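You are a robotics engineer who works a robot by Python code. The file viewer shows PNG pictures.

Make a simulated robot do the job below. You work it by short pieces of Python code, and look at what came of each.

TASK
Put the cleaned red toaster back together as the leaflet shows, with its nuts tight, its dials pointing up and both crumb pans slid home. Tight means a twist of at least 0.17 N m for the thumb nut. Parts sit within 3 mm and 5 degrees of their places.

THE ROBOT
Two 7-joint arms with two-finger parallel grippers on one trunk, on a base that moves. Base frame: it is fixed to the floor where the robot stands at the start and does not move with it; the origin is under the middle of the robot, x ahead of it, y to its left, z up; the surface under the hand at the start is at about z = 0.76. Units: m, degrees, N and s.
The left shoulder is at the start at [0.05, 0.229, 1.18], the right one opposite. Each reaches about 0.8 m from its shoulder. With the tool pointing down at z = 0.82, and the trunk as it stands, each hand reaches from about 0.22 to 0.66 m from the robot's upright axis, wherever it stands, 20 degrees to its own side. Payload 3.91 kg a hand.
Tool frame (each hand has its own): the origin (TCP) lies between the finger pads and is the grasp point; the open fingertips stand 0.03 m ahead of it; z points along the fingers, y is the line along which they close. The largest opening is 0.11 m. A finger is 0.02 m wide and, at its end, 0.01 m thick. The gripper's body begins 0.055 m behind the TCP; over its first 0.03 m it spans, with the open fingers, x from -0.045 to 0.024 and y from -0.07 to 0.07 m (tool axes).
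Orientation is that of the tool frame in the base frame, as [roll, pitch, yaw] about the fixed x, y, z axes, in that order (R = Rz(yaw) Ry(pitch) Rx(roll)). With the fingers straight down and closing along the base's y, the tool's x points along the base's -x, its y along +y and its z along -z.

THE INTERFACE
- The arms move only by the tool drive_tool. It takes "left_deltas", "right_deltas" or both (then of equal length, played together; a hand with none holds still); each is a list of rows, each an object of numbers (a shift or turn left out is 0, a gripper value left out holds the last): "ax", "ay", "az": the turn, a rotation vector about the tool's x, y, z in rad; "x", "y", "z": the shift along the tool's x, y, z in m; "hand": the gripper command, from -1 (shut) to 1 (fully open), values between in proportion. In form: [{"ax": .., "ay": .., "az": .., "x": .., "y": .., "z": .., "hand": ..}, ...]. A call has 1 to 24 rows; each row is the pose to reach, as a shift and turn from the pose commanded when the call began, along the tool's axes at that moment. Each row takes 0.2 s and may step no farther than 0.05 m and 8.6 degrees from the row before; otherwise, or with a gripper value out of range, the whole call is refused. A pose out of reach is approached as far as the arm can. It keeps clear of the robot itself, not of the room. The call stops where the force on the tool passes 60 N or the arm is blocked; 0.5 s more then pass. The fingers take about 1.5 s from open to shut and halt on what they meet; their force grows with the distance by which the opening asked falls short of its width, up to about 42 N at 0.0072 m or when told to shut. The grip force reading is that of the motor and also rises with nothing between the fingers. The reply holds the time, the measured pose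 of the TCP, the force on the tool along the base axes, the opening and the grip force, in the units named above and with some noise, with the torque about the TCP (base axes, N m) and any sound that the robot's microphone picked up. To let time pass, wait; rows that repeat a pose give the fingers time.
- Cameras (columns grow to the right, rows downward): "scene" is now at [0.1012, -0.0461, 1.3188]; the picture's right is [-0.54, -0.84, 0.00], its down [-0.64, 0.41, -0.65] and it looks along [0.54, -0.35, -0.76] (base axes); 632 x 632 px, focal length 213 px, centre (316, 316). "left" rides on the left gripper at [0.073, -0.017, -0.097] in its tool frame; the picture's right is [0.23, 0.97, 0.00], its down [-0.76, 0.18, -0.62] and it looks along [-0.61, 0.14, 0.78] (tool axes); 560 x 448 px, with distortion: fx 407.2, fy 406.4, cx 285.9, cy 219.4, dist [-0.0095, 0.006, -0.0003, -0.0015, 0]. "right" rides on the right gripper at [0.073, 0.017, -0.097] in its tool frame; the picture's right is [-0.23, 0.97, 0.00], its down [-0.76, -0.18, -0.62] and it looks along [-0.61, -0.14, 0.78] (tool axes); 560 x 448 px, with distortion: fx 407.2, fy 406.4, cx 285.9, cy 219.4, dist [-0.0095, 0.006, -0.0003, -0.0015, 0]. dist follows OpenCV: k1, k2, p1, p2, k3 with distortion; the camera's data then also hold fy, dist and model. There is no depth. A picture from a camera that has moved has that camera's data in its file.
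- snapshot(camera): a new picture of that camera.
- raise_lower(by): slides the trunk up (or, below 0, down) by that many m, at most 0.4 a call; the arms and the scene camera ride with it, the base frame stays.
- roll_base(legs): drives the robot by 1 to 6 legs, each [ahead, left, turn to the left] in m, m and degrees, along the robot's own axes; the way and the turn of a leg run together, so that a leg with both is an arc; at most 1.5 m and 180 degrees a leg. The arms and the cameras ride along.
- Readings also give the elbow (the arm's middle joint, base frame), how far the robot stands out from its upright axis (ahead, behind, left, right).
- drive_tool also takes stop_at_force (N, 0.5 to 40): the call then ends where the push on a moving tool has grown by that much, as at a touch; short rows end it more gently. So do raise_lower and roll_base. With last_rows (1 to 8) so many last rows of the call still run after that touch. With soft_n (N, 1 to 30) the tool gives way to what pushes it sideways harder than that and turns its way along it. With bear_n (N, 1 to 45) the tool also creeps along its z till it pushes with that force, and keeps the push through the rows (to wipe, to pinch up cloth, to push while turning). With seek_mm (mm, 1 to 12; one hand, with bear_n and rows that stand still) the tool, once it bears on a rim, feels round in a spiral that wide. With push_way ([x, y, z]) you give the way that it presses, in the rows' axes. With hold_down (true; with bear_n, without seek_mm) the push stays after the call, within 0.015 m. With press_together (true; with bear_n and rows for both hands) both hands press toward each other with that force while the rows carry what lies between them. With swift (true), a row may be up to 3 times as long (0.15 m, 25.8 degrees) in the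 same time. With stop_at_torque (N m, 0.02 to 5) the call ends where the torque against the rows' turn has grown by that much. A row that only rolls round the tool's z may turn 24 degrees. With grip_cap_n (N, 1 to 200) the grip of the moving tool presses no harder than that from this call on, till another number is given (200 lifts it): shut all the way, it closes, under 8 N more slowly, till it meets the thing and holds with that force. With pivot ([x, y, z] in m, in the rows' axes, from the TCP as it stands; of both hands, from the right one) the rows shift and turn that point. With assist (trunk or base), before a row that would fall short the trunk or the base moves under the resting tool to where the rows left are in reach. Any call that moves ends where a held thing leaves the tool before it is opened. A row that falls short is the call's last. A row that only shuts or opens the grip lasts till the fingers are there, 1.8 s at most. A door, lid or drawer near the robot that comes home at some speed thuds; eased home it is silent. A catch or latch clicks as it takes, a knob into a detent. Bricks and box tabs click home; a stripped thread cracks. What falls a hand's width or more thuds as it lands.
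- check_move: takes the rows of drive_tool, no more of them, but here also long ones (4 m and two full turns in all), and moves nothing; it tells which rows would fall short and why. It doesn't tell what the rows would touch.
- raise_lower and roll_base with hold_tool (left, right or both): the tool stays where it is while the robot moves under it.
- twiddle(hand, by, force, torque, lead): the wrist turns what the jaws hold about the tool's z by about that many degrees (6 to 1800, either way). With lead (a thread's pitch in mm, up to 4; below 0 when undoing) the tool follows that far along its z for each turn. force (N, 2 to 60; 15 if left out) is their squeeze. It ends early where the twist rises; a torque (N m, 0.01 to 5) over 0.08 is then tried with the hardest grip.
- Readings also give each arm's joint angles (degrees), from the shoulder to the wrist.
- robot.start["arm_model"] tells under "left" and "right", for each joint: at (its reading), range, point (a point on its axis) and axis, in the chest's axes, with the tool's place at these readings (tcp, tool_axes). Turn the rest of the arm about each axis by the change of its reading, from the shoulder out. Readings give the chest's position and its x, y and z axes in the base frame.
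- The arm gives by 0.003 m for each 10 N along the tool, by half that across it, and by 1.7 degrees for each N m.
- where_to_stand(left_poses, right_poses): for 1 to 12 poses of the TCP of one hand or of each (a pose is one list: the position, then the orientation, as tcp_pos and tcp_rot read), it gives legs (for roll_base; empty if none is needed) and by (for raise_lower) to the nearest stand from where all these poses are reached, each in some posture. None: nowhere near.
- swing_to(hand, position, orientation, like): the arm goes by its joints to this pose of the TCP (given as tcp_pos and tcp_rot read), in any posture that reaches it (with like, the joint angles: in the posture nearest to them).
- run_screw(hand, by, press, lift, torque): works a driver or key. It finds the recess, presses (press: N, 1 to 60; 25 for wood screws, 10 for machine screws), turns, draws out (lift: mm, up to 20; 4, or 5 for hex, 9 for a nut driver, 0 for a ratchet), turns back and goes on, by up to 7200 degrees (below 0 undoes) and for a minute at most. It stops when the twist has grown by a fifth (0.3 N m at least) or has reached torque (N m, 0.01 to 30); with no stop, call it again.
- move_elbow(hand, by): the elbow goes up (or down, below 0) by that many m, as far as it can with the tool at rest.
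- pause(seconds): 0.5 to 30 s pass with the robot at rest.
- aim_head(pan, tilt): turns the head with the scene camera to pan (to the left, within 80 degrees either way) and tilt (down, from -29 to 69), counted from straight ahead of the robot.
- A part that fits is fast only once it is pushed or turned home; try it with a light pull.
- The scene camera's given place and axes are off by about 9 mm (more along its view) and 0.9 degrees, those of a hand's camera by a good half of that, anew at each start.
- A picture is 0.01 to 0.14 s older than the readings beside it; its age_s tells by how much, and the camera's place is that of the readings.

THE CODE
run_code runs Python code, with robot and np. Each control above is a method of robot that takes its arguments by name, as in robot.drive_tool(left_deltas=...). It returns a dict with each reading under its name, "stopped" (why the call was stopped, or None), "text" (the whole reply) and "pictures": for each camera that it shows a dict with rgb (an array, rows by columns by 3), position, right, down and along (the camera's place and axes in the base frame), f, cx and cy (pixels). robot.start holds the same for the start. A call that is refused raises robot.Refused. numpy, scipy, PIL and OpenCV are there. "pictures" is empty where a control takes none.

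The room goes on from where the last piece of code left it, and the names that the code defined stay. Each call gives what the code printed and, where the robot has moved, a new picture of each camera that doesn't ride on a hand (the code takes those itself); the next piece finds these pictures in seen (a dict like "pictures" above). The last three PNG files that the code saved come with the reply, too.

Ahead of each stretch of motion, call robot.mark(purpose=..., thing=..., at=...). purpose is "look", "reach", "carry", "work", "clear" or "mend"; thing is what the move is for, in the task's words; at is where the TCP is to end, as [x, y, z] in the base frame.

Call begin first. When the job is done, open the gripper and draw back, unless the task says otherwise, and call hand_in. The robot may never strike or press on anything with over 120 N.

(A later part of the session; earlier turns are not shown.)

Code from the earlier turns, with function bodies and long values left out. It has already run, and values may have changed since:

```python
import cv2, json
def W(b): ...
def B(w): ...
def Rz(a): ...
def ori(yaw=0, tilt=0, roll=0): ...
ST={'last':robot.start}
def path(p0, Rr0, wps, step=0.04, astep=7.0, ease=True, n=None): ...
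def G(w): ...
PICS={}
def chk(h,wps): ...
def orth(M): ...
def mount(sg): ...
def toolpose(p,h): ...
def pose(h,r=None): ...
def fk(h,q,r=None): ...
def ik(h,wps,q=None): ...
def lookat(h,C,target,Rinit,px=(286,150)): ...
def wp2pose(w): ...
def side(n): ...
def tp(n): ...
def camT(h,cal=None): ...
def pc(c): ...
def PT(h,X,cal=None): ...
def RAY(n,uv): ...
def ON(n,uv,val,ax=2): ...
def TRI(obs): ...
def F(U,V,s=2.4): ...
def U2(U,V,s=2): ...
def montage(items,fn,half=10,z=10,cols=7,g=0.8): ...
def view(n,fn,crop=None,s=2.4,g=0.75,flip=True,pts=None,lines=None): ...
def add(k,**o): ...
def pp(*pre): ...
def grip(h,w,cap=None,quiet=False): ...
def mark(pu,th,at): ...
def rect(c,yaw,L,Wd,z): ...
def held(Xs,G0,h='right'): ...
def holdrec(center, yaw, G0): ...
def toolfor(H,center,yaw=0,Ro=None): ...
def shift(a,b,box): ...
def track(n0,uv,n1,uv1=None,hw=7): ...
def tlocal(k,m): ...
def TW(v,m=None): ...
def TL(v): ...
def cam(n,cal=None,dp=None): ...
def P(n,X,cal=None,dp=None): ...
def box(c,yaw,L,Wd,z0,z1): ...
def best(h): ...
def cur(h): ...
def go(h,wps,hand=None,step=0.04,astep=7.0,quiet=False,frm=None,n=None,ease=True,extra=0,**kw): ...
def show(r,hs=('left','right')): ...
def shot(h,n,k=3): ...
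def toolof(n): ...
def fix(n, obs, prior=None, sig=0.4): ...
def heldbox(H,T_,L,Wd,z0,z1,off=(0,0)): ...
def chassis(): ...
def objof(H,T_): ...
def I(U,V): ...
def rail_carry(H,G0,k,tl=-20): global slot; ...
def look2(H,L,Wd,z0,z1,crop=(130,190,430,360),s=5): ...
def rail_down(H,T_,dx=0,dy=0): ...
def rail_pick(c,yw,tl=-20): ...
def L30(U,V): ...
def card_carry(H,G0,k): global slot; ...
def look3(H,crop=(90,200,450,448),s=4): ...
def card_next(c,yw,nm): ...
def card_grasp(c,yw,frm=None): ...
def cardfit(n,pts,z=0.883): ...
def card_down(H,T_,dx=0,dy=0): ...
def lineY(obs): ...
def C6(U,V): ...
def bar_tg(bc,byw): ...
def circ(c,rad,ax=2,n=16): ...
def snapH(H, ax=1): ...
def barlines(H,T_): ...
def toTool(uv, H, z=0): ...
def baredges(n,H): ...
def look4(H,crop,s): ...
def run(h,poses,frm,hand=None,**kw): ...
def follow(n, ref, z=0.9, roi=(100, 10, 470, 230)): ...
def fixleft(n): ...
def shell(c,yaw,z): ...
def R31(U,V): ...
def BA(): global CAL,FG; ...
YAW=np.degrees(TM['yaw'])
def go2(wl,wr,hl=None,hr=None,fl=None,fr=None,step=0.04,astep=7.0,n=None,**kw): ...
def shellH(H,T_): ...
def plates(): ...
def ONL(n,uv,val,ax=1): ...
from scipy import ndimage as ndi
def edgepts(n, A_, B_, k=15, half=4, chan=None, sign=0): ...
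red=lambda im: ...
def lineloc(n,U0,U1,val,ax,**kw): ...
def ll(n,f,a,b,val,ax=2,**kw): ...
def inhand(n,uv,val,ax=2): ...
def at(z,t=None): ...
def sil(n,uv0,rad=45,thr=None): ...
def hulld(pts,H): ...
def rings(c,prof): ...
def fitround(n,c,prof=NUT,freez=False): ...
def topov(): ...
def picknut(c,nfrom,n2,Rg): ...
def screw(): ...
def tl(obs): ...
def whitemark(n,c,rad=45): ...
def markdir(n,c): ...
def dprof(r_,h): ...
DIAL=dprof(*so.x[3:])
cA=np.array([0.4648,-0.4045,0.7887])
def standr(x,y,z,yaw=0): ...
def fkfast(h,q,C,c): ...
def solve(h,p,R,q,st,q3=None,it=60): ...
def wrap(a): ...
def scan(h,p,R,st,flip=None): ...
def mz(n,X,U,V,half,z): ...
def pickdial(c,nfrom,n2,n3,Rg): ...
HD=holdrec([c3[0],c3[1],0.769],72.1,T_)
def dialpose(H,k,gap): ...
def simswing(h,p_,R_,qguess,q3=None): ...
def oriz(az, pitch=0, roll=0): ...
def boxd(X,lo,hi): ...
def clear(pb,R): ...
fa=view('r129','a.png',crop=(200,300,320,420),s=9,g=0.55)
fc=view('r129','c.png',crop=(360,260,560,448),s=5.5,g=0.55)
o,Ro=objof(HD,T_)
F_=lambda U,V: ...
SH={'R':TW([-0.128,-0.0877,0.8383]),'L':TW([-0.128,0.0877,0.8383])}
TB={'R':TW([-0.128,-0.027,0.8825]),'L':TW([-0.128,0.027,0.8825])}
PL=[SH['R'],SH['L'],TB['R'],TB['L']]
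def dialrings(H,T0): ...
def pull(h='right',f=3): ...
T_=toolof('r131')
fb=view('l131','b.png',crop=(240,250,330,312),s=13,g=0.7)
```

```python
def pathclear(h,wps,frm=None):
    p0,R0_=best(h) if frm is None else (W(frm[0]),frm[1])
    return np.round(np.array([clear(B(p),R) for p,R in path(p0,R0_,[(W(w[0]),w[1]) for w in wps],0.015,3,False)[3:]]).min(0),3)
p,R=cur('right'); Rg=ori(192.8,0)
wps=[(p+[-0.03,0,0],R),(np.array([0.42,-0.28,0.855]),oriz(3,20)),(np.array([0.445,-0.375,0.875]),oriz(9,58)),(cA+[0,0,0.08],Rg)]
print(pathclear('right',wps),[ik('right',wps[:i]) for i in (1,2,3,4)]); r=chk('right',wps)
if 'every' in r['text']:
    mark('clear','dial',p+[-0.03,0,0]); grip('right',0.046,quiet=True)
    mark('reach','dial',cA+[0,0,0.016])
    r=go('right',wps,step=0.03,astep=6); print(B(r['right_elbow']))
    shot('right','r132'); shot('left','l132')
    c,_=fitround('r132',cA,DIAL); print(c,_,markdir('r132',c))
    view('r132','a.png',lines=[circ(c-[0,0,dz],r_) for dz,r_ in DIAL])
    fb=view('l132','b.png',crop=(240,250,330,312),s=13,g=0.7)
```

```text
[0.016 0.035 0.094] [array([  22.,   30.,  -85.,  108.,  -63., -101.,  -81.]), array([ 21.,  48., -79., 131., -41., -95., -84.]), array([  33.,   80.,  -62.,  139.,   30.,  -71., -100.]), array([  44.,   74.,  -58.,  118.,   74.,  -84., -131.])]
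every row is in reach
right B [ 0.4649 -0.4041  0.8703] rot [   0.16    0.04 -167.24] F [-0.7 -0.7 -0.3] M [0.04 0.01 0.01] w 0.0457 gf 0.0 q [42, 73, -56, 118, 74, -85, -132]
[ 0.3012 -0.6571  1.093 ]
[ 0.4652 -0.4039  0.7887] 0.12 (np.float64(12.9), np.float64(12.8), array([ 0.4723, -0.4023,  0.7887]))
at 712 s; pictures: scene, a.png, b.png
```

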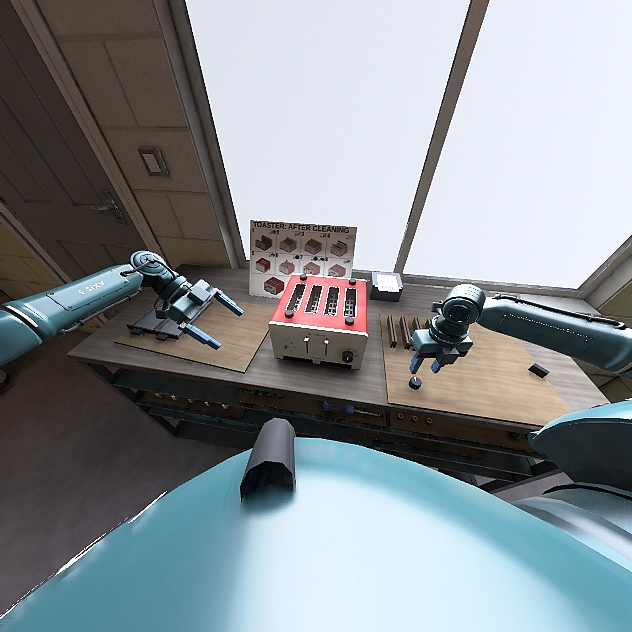

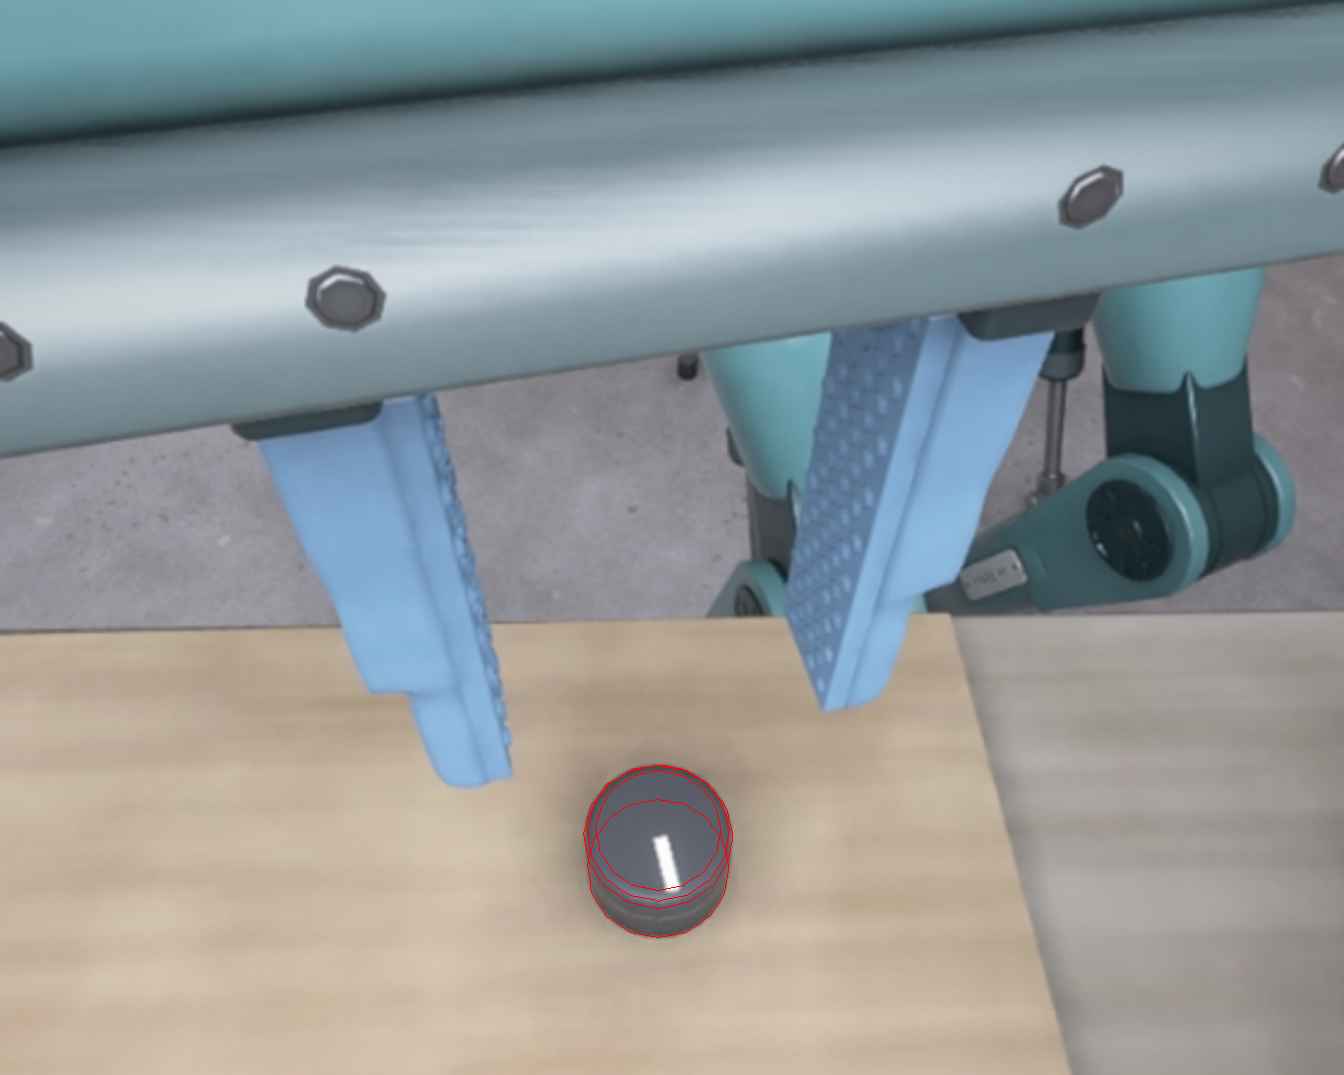

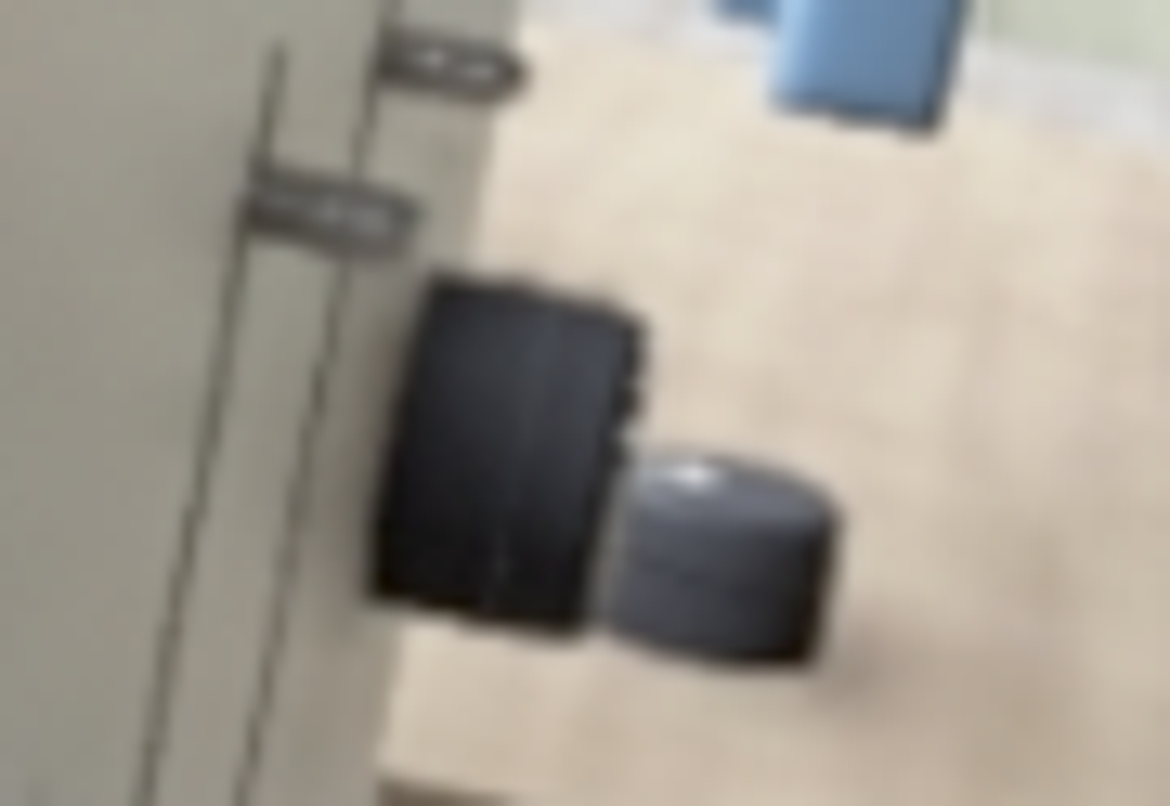

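```python
c3,T_=pickdial(c,'r132','r133','r134',Rg)
ang=markdir('r134',c3)[0]; HD=holdrec([c3[0],c3[1],0.769],(ang+12.8)/2,T_); print(HD)
ph,Rh_=dialpose(HD,'L',0.035); p=T_[0]
wps=[(p+[0,0,0.045],Rg),(np.array([0.44,-0.365,0.875]),oriz(9,58)),(np.array([0.405,-0.26,0.86]),oriz(3,20)),(np.array([0.398,-0.12,0.843]),Rh_),(ph+[-0.008,-0.012,0.001],Rh_),(ph,Rh_)]
print(pathclear('right',wps),ik('right',wps)); r=chk('right',wps)
if 'every' in r['text']:
    mark('carry','dial',dialpose(HD,'L',0.0)[0])
    r=go('right',wps,frm=T_,step=0.04,astep=6.5); print(B(r['right_elbow']))
    shot('right','r135'); shot('left','l135'); T_=toolof('r135'); print(TL(objof(HD,T_)[0]))
    fa=view('r135','a.png',crop=(200,300,320,420),s=9,g=0.55,pts=PL); fb=view('l135','c.png',crop=(215,310,335,395),s=10,g=0.7,pts=PL)
```

```text
right B [ 0.4662 -0.4029  0.8043] rot [   0.14    0.02 -167.25] F [-1.5  0.  -0.5] M [-0.01  0.03 -0.03] w 0.0457 gf 0.2 q [37, 69, -60, 112, 66, -78, -132]
[ 0.4651 -0.4029  0.7887] 0.22 [-0.0011 -0.0003  0.0156] free z (array([ 0.4651, -0.4029,  0.7888]), np.float64(0.2)) (np.float64(12.6), np.float64(12.9), array([ 0.4722, -0.4012,  0.7887]))
right B [ 0.4641 -0.4038  0.8058] rot [   0.21    0.05 -167.25] F [ 0.1  0.2 -0.8] M [-0.03  0.02 -0.02] w 0.0289 gf 41.9 q [36, 70, -60, 112, 66, -78, -132]
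[ 0.4649 -0.4036  0.7887] 0.29 [ 0.0008 -0.      0.0171] (np.float64(12.5), np.float64(12.6), array([ 0.4721, -0.402 ,  0.7887]))
(array([ 0.0008, -0.0001,  0.0368]), array([[ 1.    ,  0.0018,  0.0009],
       [ 0.0018, -1.    ,  0.0037],
       [ 0.0009, -0.0037, -1.    ]]))
[0.022 0.027 0.092] [ 29.  -2. -84.  77. -60. -99. -83.]
every row is in reach
right B [ 0.4059 -0.0378  0.8357] rot [ 93.5   89.84 -85.52] F [ 0.3 -0.1 -0.1] M [-0.04  0.01 -0.01] w 0.0289 gf 42.1 q [25, -2, -80, 78, -65, -96, -85]
[ 0.242  -0.3374  0.8831]
[-0.1668  0.0853  0.8365]
at 718 s; pictures: scene, b.png, a.png, c.png
```

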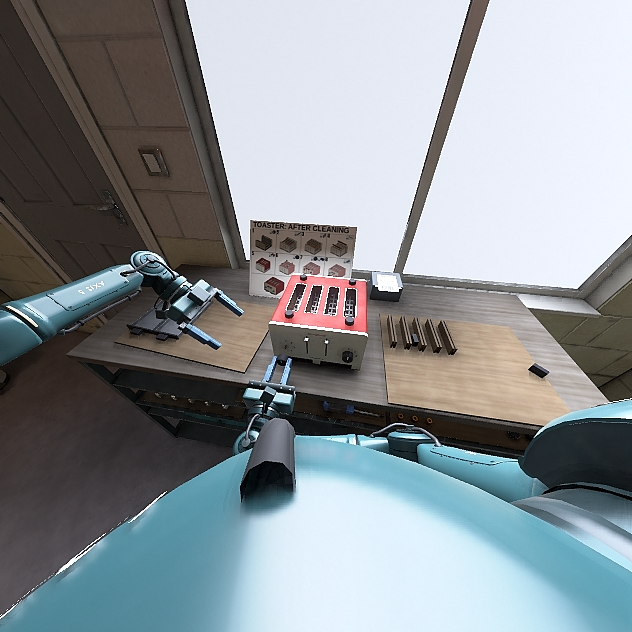

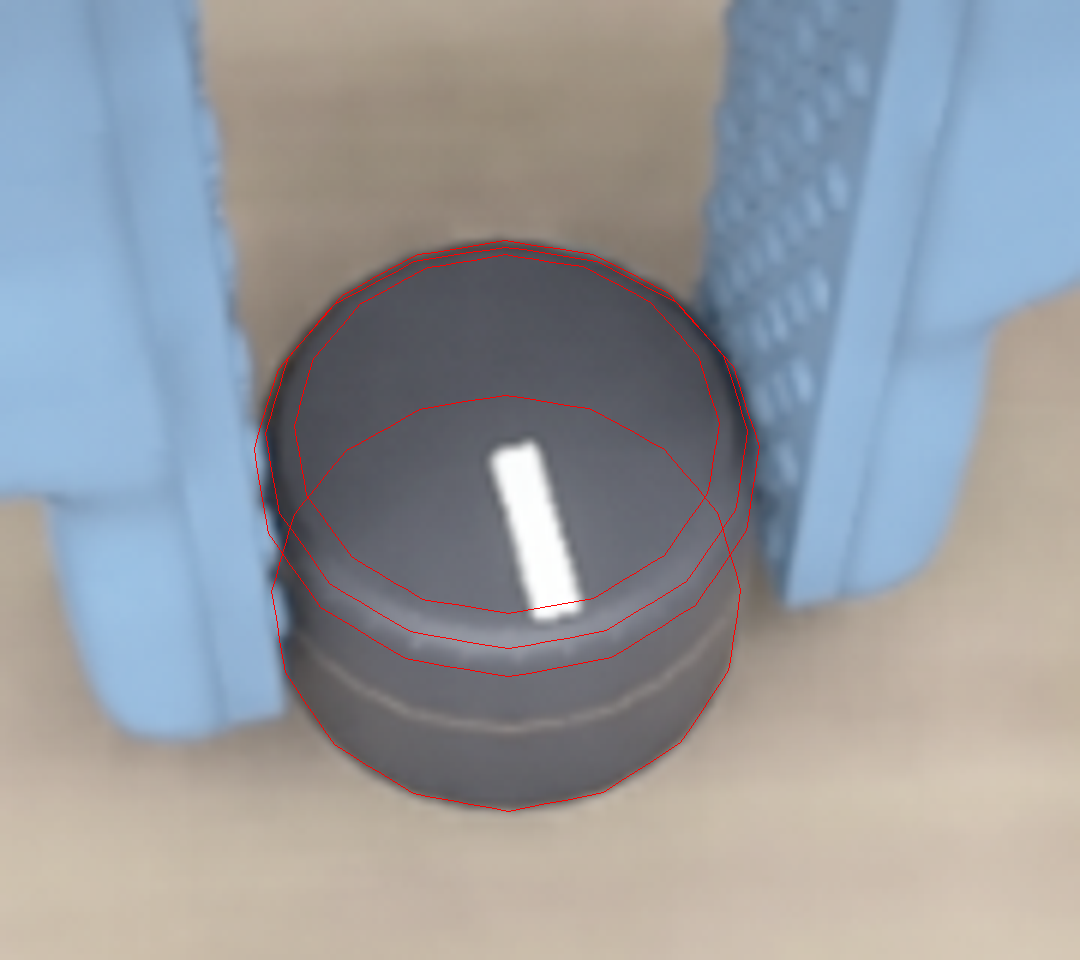

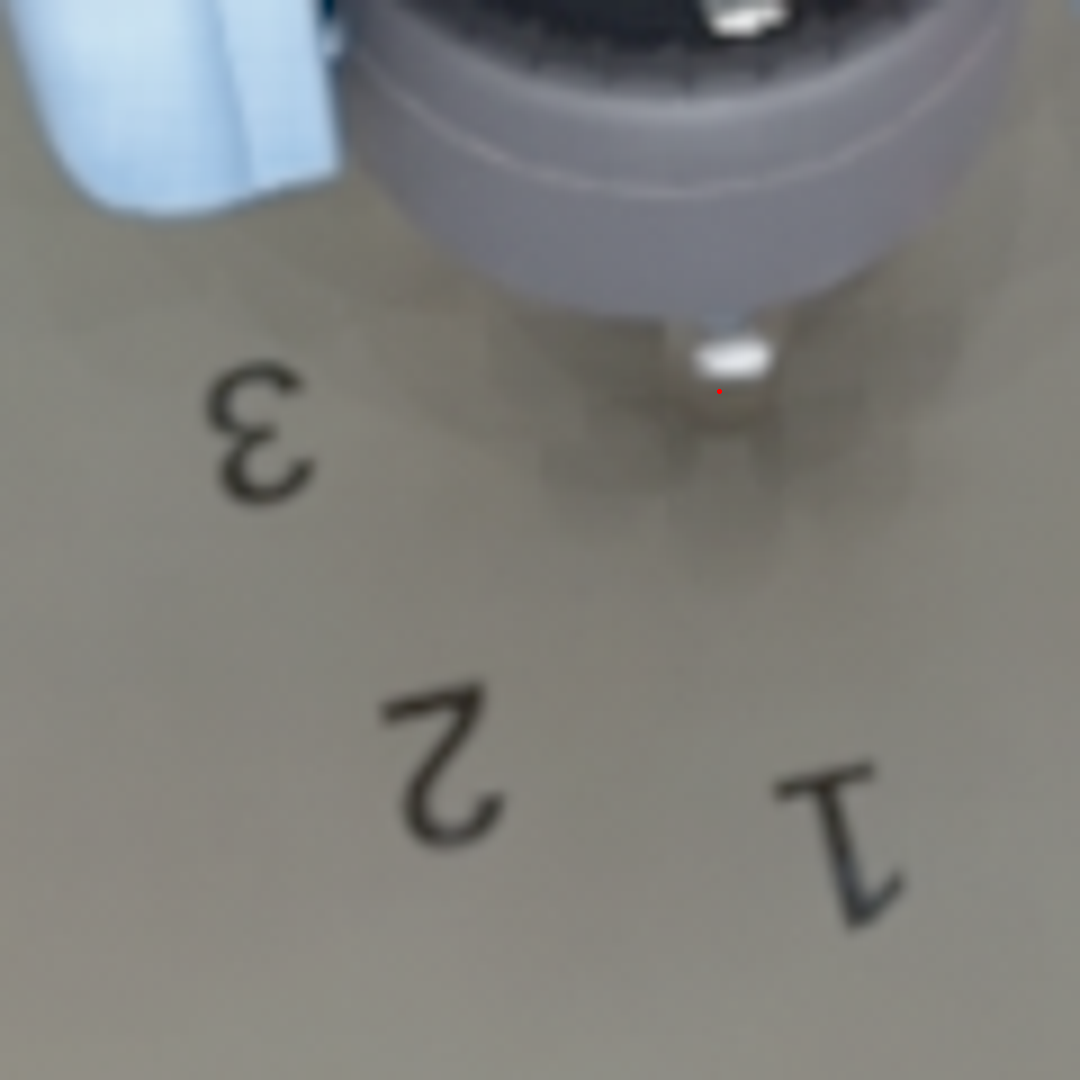

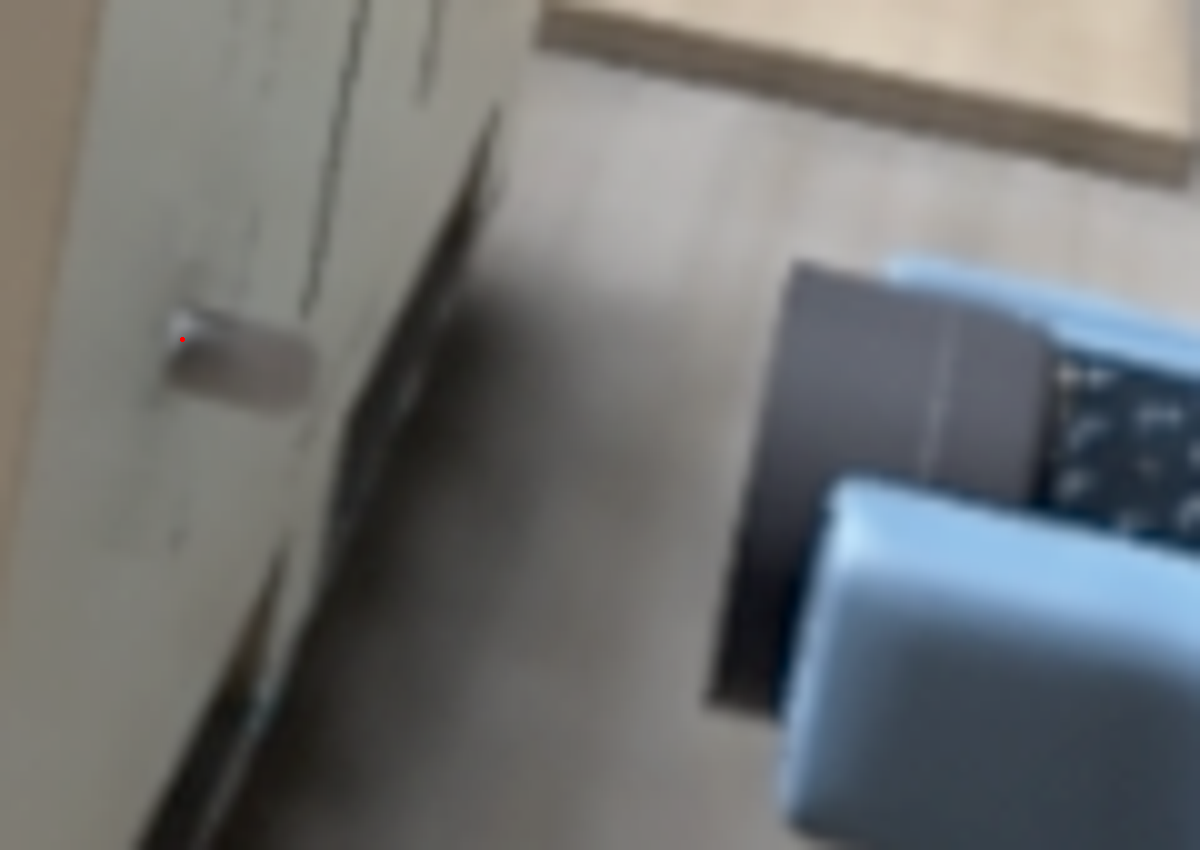

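```python
print('left: shaft base',ONL('l135',fb(172,348),0.0877,1),'tip',ONL('l135',fb(313,378),0.0877,1),'top',ONL('l135',fb(255,322),0.0877,1),'bot',ONL('l135',fb(238,405),0.0877,1))
print('left: dial top',ONL('l135',fb(793,259),0.0853,1),'bot',ONL('l135',fb(706,706),0.0853,1))
x=-0.128; print('right: shaft base top edge',ONL('r135',fa(724,438),x,0),'3',ONL('r135',fa(260,433),x,0),'1',ONL('r135',fa(842,845),x,0))
o,Ro=objof(HD,T_); print(TL(o),np.round(Rz(-YAW)@Ro,4))
```

```text
left: shaft base [-0.1274  0.0877  0.8375] tip [-0.1373  0.0877  0.8377] top [-0.1327  0.0877  0.8407] bot [-0.1326  0.0877  0.8346]
left: dial top [-0.1674  0.0853  0.8526] bot [-0.1675  0.0853  0.8202]
right: shaft base top edge [-0.128   0.0873  0.8407] 3 [-0.128   0.0647  0.8353] 1 [-0.128   0.0881  0.8612]
[-0.1668  0.0853  0.8365] [[ 0.0007 -0.0047 -1.    ]
 [ 0.001   1.     -0.0047]
 [ 1.     -0.001   0.0007]]
at 718 s; pictures: none, as the robot has not moved
```

```python
SH['L']=TW([-0.128,0.0879,0.8379])
r=run('right',[dialpose(HD,'L',g) for g in (0.030,0.021,0.014,0.011,0.008,0.005,0.002,-0.001,-0.003,-0.004)],T_,stop_at_force=6)
shot('right','r136'); shot('left','l136'); T_=toolof('r136'); print(TL(objof(HD,T_)[0]))
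if 'snap' in r['text']:
    mark('work','dial',T_[0]); r=pull(); shot('right','r136'); shot('left','l136'); T_=toolof('r136'); print(TL(objof(HD,T_)[0]))
view('r136','a.png',g=0.6,lines=dialrings(HD,T_)); fb=view('l136','c.png',crop=(215,310,335,395),s=10,g=0.7)
```

```text
STOPPED: stopped in row 7 (right hand): the force on the tool changed by as much as was asked; the commanded pose now lies on the row's line, as far along as the tool got
right B [ 0.4367 -0.0323  0.8385] rot [101.87  89.79 -77.56] F [-1.   0.1 -0.7] M [-0.03  0.03  0.05] w 0.0289 gf 41.9 q [27, -2, -77, 75, -64, -93, -84]
  > stopped in row 7 (right hand): the force on the tool changed by as much as was asked; the commanded pose now lies on the row's line, as far along as the tool got
[-0.136   0.09    0.8393]
at 721 s; pictures: scene, a.png, c.png
```

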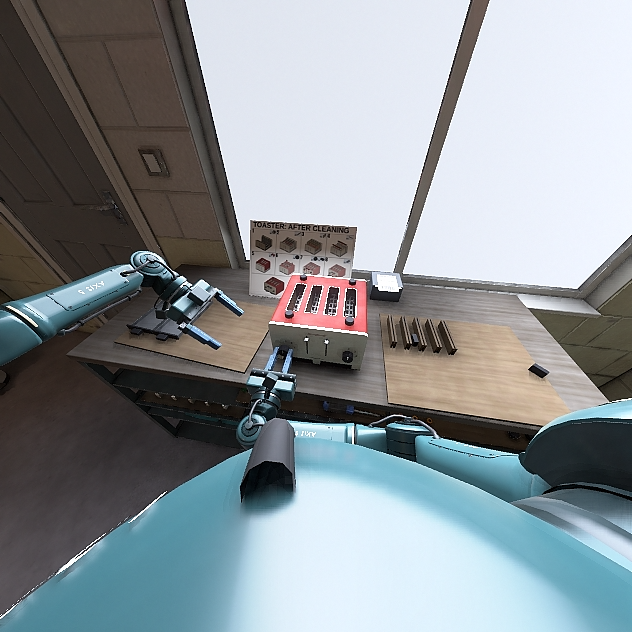

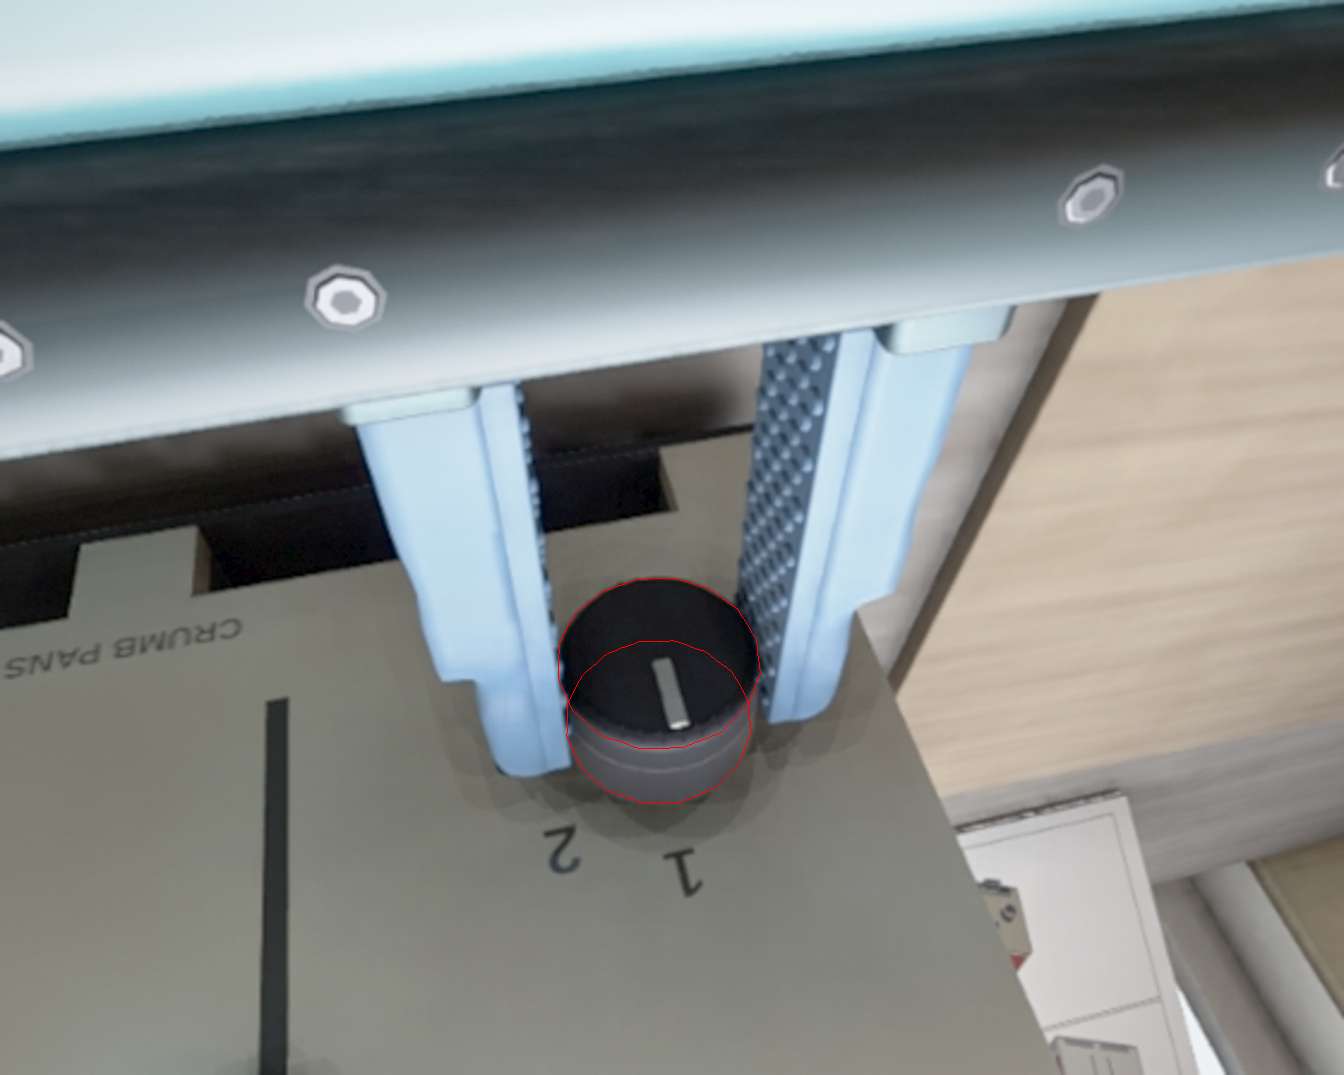

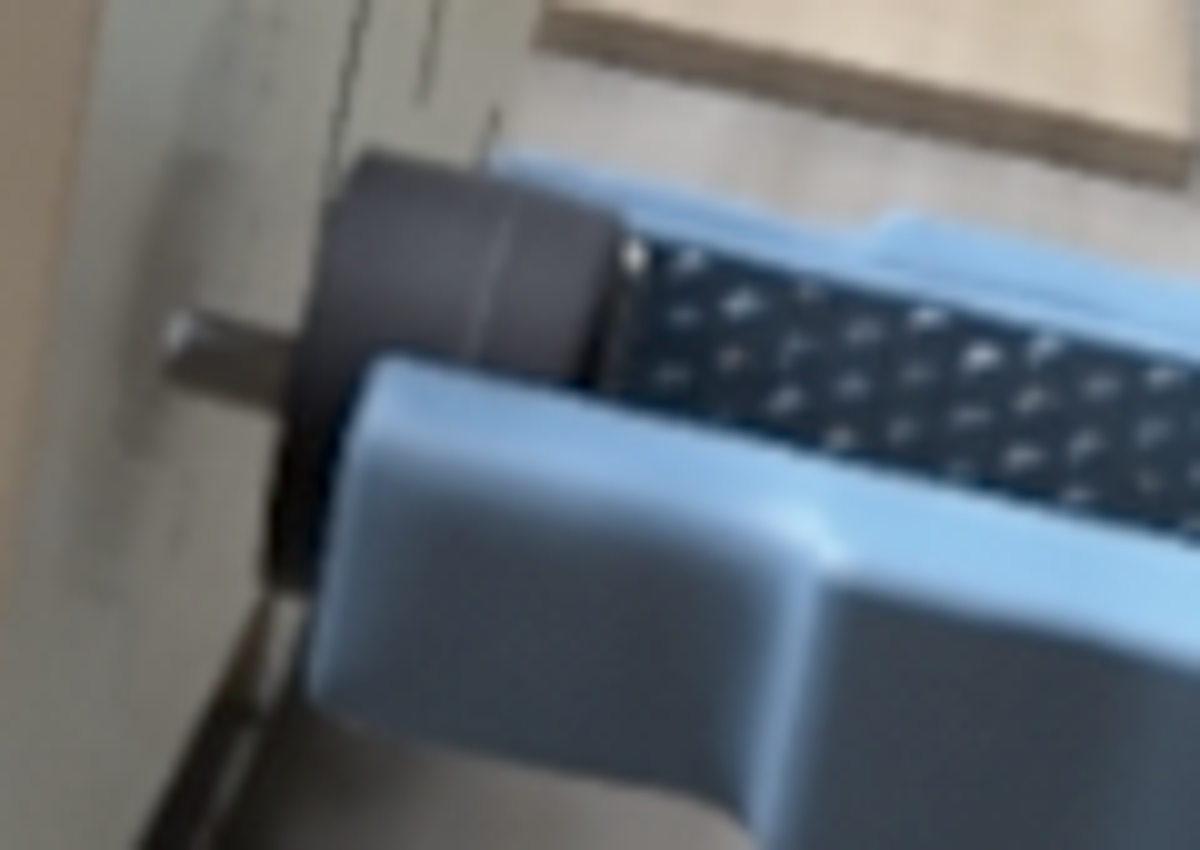

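```python
def plateobs(n,ref,uvs,hs=13):
    # points on the front plate, tracked from ref into n through the plate's homography
    g0=cv2.cvtColor(PICS[ref]['rgb'],cv2.COLOR_RGB2GRAY).astype(np.float32); g1=cv2.cvtColor(PICS[n]['rgb'],cv2.COLOR_RGB2GRAY).astype(np.float32); out=[]
    for uv in uvs:
        Xl=ONL(ref,uv,-0.128,0); a=np.arange(-0.007,0.00701,0.00025); yy,zz=np.meshgrid(a,a)
        def patch(n_,g,dy=0,dz=0):
            X=np.array([TW([-0.128,0,0])])+np.c_[np.zeros(yy.size),Xl[1]+dy+yy.ravel(),Xl[2]+dz+zz.ravel()]@Rz(YAW).T; u=P(n_,X)
            v=ndi.map_coordinates(g,[u[:,1]-.5,u[:,0]-.5],order=1,mode='nearest').reshape(yy.shape); v=(v-ndi.gaussian_filter(v,8)).ravel(); return v/np.linalg.norm(v)
        p0=patch(ref,g0); ds=np.arange(-0.003,0.0031,0.0005)
        b=max(((p0@patch(n,g1,dy,dz),dy,dz) for dy in ds for dz in ds))
        ds=np.arange(-0.0004,0.00041,0.0001); b=max(((p0@patch(n,g1,b[1]+dy,b[2]+dz),b[1]+dy,b[2]+dz) for dy in ds for dz in ds))
        out.append(np.round([b[0],b[1]*1e3,b[2]*1e3],2))
    return np.array(out)
print(plateobs('r136','r135',[fa(842,845),fa(445,770)]))
print('left: dial top',ONL('l136',fb(365,150),0.0895,1),'bot',ONL('l136',fb(268,590),0.0895,1))
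print(plateobs('r130','r129',[np.array([560,448])-np.array([200+u/9,300+v/9]) for u,v in((752,785),(350,705))]))
```

```text
[[0.96 0.7  0.6 ]
 [0.95 0.8  0.7 ]]
left: dial top [-0.1384  0.0895  0.8555] bot [-0.1373  0.0895  0.8236]
[[ 0.96 -0.3   0.1 ]
 [ 0.93 -0.3   0.2 ]]
at 721 s; pictures: none, as the robot has not moved
```

```python
mark('mend','dial',dialpose(HD,'L',0.0)[0])
p,R=T_; d=Rz(YAW)@np.array([0,-0.0012,-0.0014]); ex=Rz(YAW)@np.array([1.,0,0])
r=run('right',[(p+d+ex*g,R) for g in (-0.002,-0.002,0.0,0.002,0.005,0.008,0.011,0.013,0.014)],T_,stop_at_force=6)
shot('right','r137'); shot('left','l137'); T_=toolof('r137'); print(TL(objof(HD,T_)[0]))
if 'snap' in r['text']:
    mark('work','dial',T_[0]); r=pull(); shot('right','r137'); shot('left','l137'); T_=toolof('r137'); print(TL(objof(HD,T_)[0]))
print(plateobs('r137','r135',[fa(842,845),fa(445,770)]))
view('r137','a.png',g=0.6,lines=dialrings(HD,T_)); fb=view('l137','c.png',crop=(215,310,335,395),s=10,g=0.7)
```

```text
STOPPED: stopped in row 9 (right hand): the force on the tool changed by as much as was asked; the commanded pose now lies on the row's line, as far along as the tool got
right B [ 0.4465 -0.0338  0.8371] rot [115.26  89.74 -64.21] F [-1.4  0.2  0. ] M [-0.01 -0.04  0.02] w 0.0289 gf 41.7 q [28, -2, -77, 74, -63, -92, -83]
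  > heard: snap
  > stopped in row 9 (right hand): the force on the tool changed by as much as was asked; the commanded pose now lies on the row's line, as far along as the tool got
[-0.1262  0.0884  0.838 ]
STOPPED: stopped in row 4 (right hand): the force on the tool changed by as much as was asked; the commanded pose now lies on the row's line, as far along as the tool got
right B [ 0.4465 -0.0339  0.8371] rot [111.61  89.71 -67.84] F [ 0.3 -0.5 -0.4] M [0. 0. 0.] w 0.0289 gf 41.5 q [28, -2, -77, 74, -63, -92, -83]
  > stopped in row 4 (right hand): the force on the tool changed by as much as was asked; the commanded pose now lies on the row's line, as far along as the tool got
[-0.1262  0.0884  0.838 ]
[[ 0.95 -0.    1.  ]
 [ 0.91  0.2   1.1 ]]
at 724 s; pictures: scene, a.png, c.png
```

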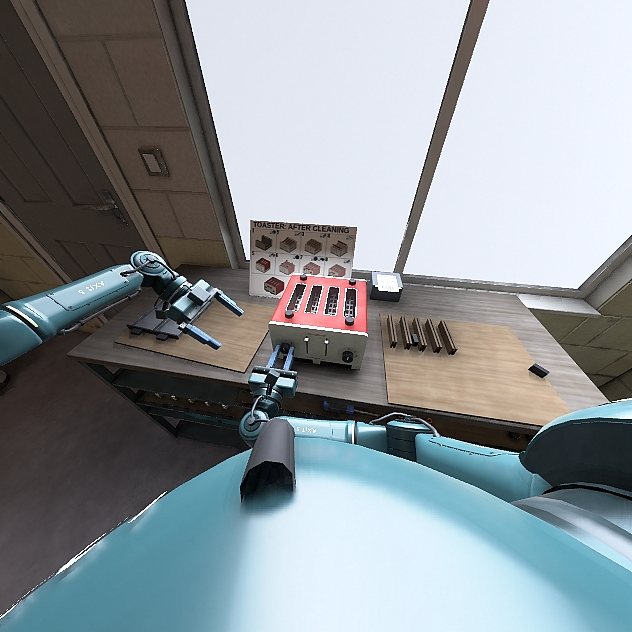

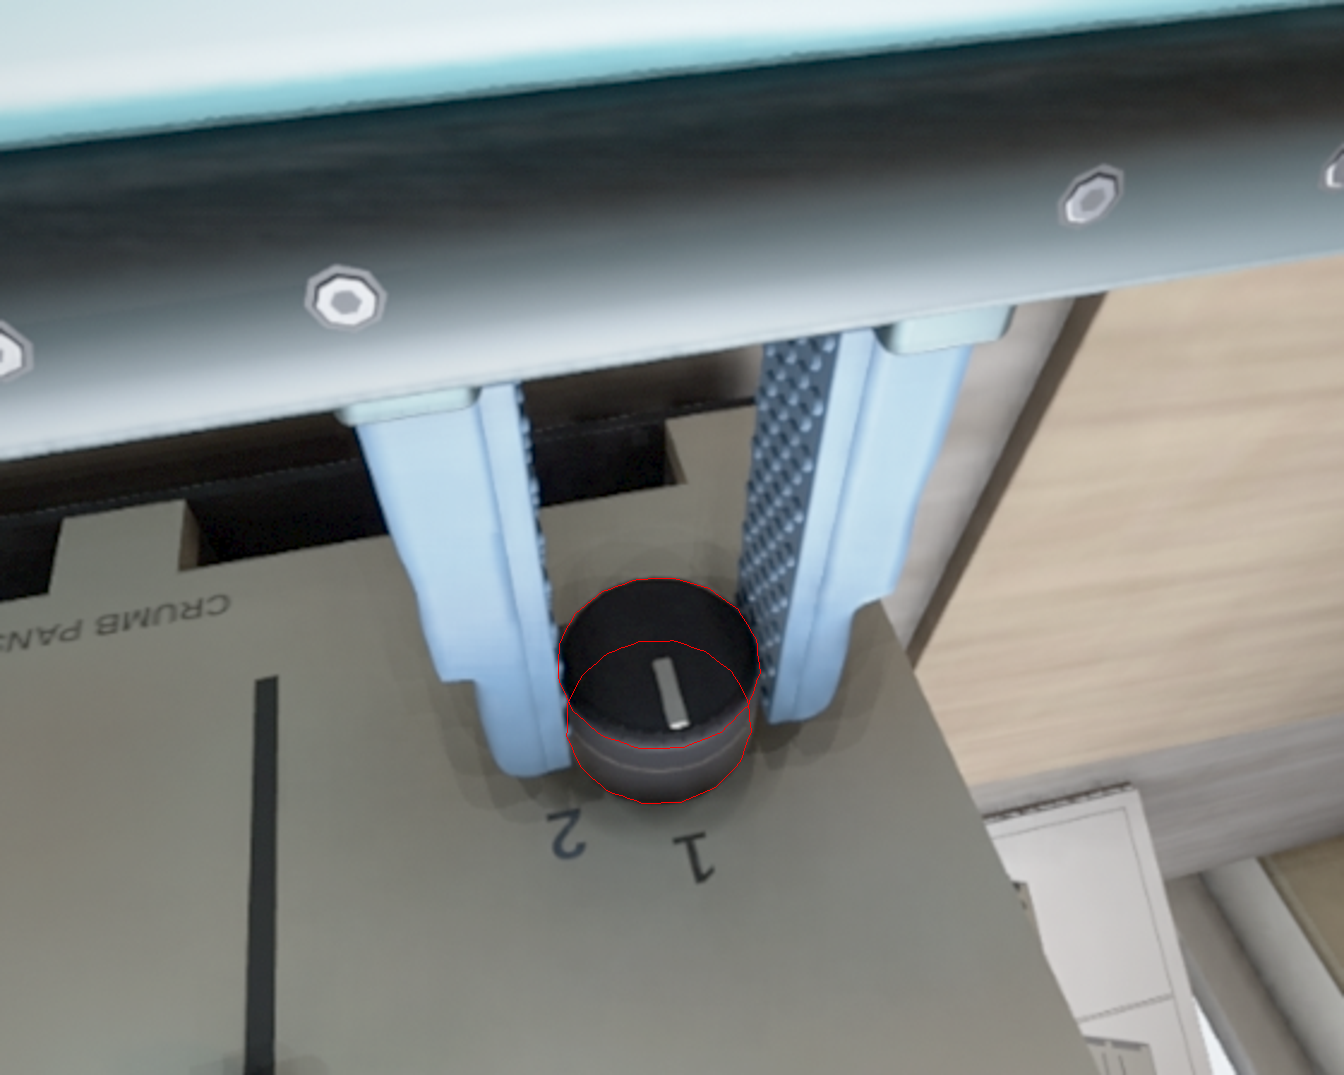

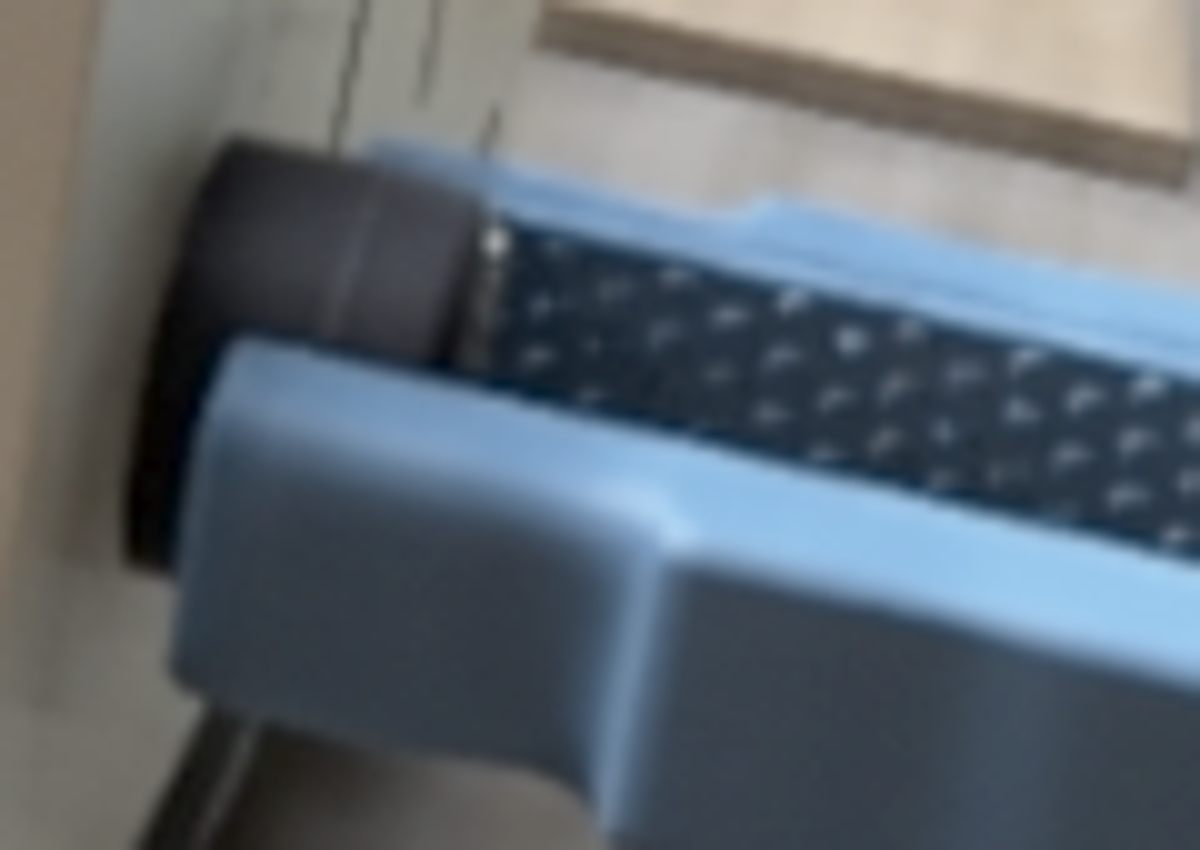

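```python
kA=np.array([0.570,-0.7643,0.791]); Rg=ori(133,0)
p,R=cur('right')
wps=[(p+[-0.035,0,0],R),(np.array([0.405,-0.14,0.85]),oriz(0,5)),(np.array([0.42,-0.30,0.875]),oriz(-3,28)),(np.array([0.49,-0.52,0.89]),oriz(-22,68)),(kA+[-0.01,0.04,0.09],Rg),(kA+[0,0,0.075],Rg)]
print(pathclear('right',wps),[ik('right',wps[:i]) for i in (3,4,5,6)]); r=chk('right',wps+[(kA+[0,0,0.0135],Rg)])
print(len(path(W(p),R,[(W(w[0]),w[1]) for w in wps],0.045,7.5)))
```

```text
[0.016 0.034 0.056] [array([ 11.,  47., -61., 137., -32., -98., -94.]), array([  6., 100., -32., 125.,  58., -59., -92.]), array([  15.,   83.,  -22.,   64.,   87.,  -81., -136.]), array([  27.,   75.,  -23.,   48.,   77.,  -84., -148.])]
every row is in reach
20
at 724 s; pictures: scene
```

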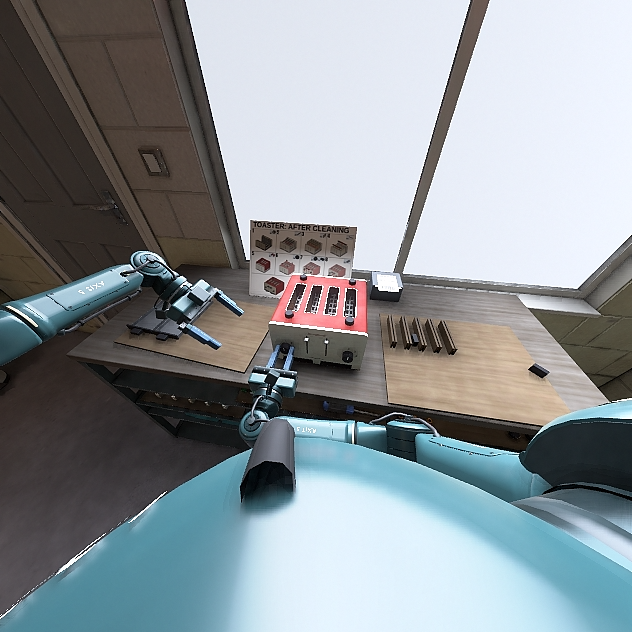

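```python
mark('clear','dial',p+[-0.035,0,0]); grip('right',0.046,quiet=True)
mark('reach','lever knob',kA+[0,0,0.0135])
wps[0]=(p+[-0.042,0,0],R)
r=go('right',wps,hand=G(0.052),step=0.042,astep=7.0); print(B(r['right_elbow']),r['chest position'])
shot('right','r138'); shot('left','l138')
def knob(c,ang,H=0.022):
    L=[rect(c[:2],ang,0.0355,0.0133,z) for z in(c[2],c[2]-H)]; return L+[[L[0][i],L[1][i]] for i in range(4)]
fa=view('r138','a.png',crop=(210,290,340,410),s=8,g=0.6,lines=knob(kA,43))
view('l138','b.png',crop=(215,230,335,390),s=6)
```

```text
right B [ 0.5707 -0.7644  0.8623] rot [ -0.36  -0.49 132.97] F [ 0.1 -0.2  0.2] M [-0.03  0.03  0.01] w 0.0519 gf 0.1 q [29, 74, -26, 46, 78, -84, -149]
[ 0.2892 -0.6656  1.0895] [-0.0779, -0.1973, 1.1628]
at 730 s; pictures: scene, a.png, b.png
```

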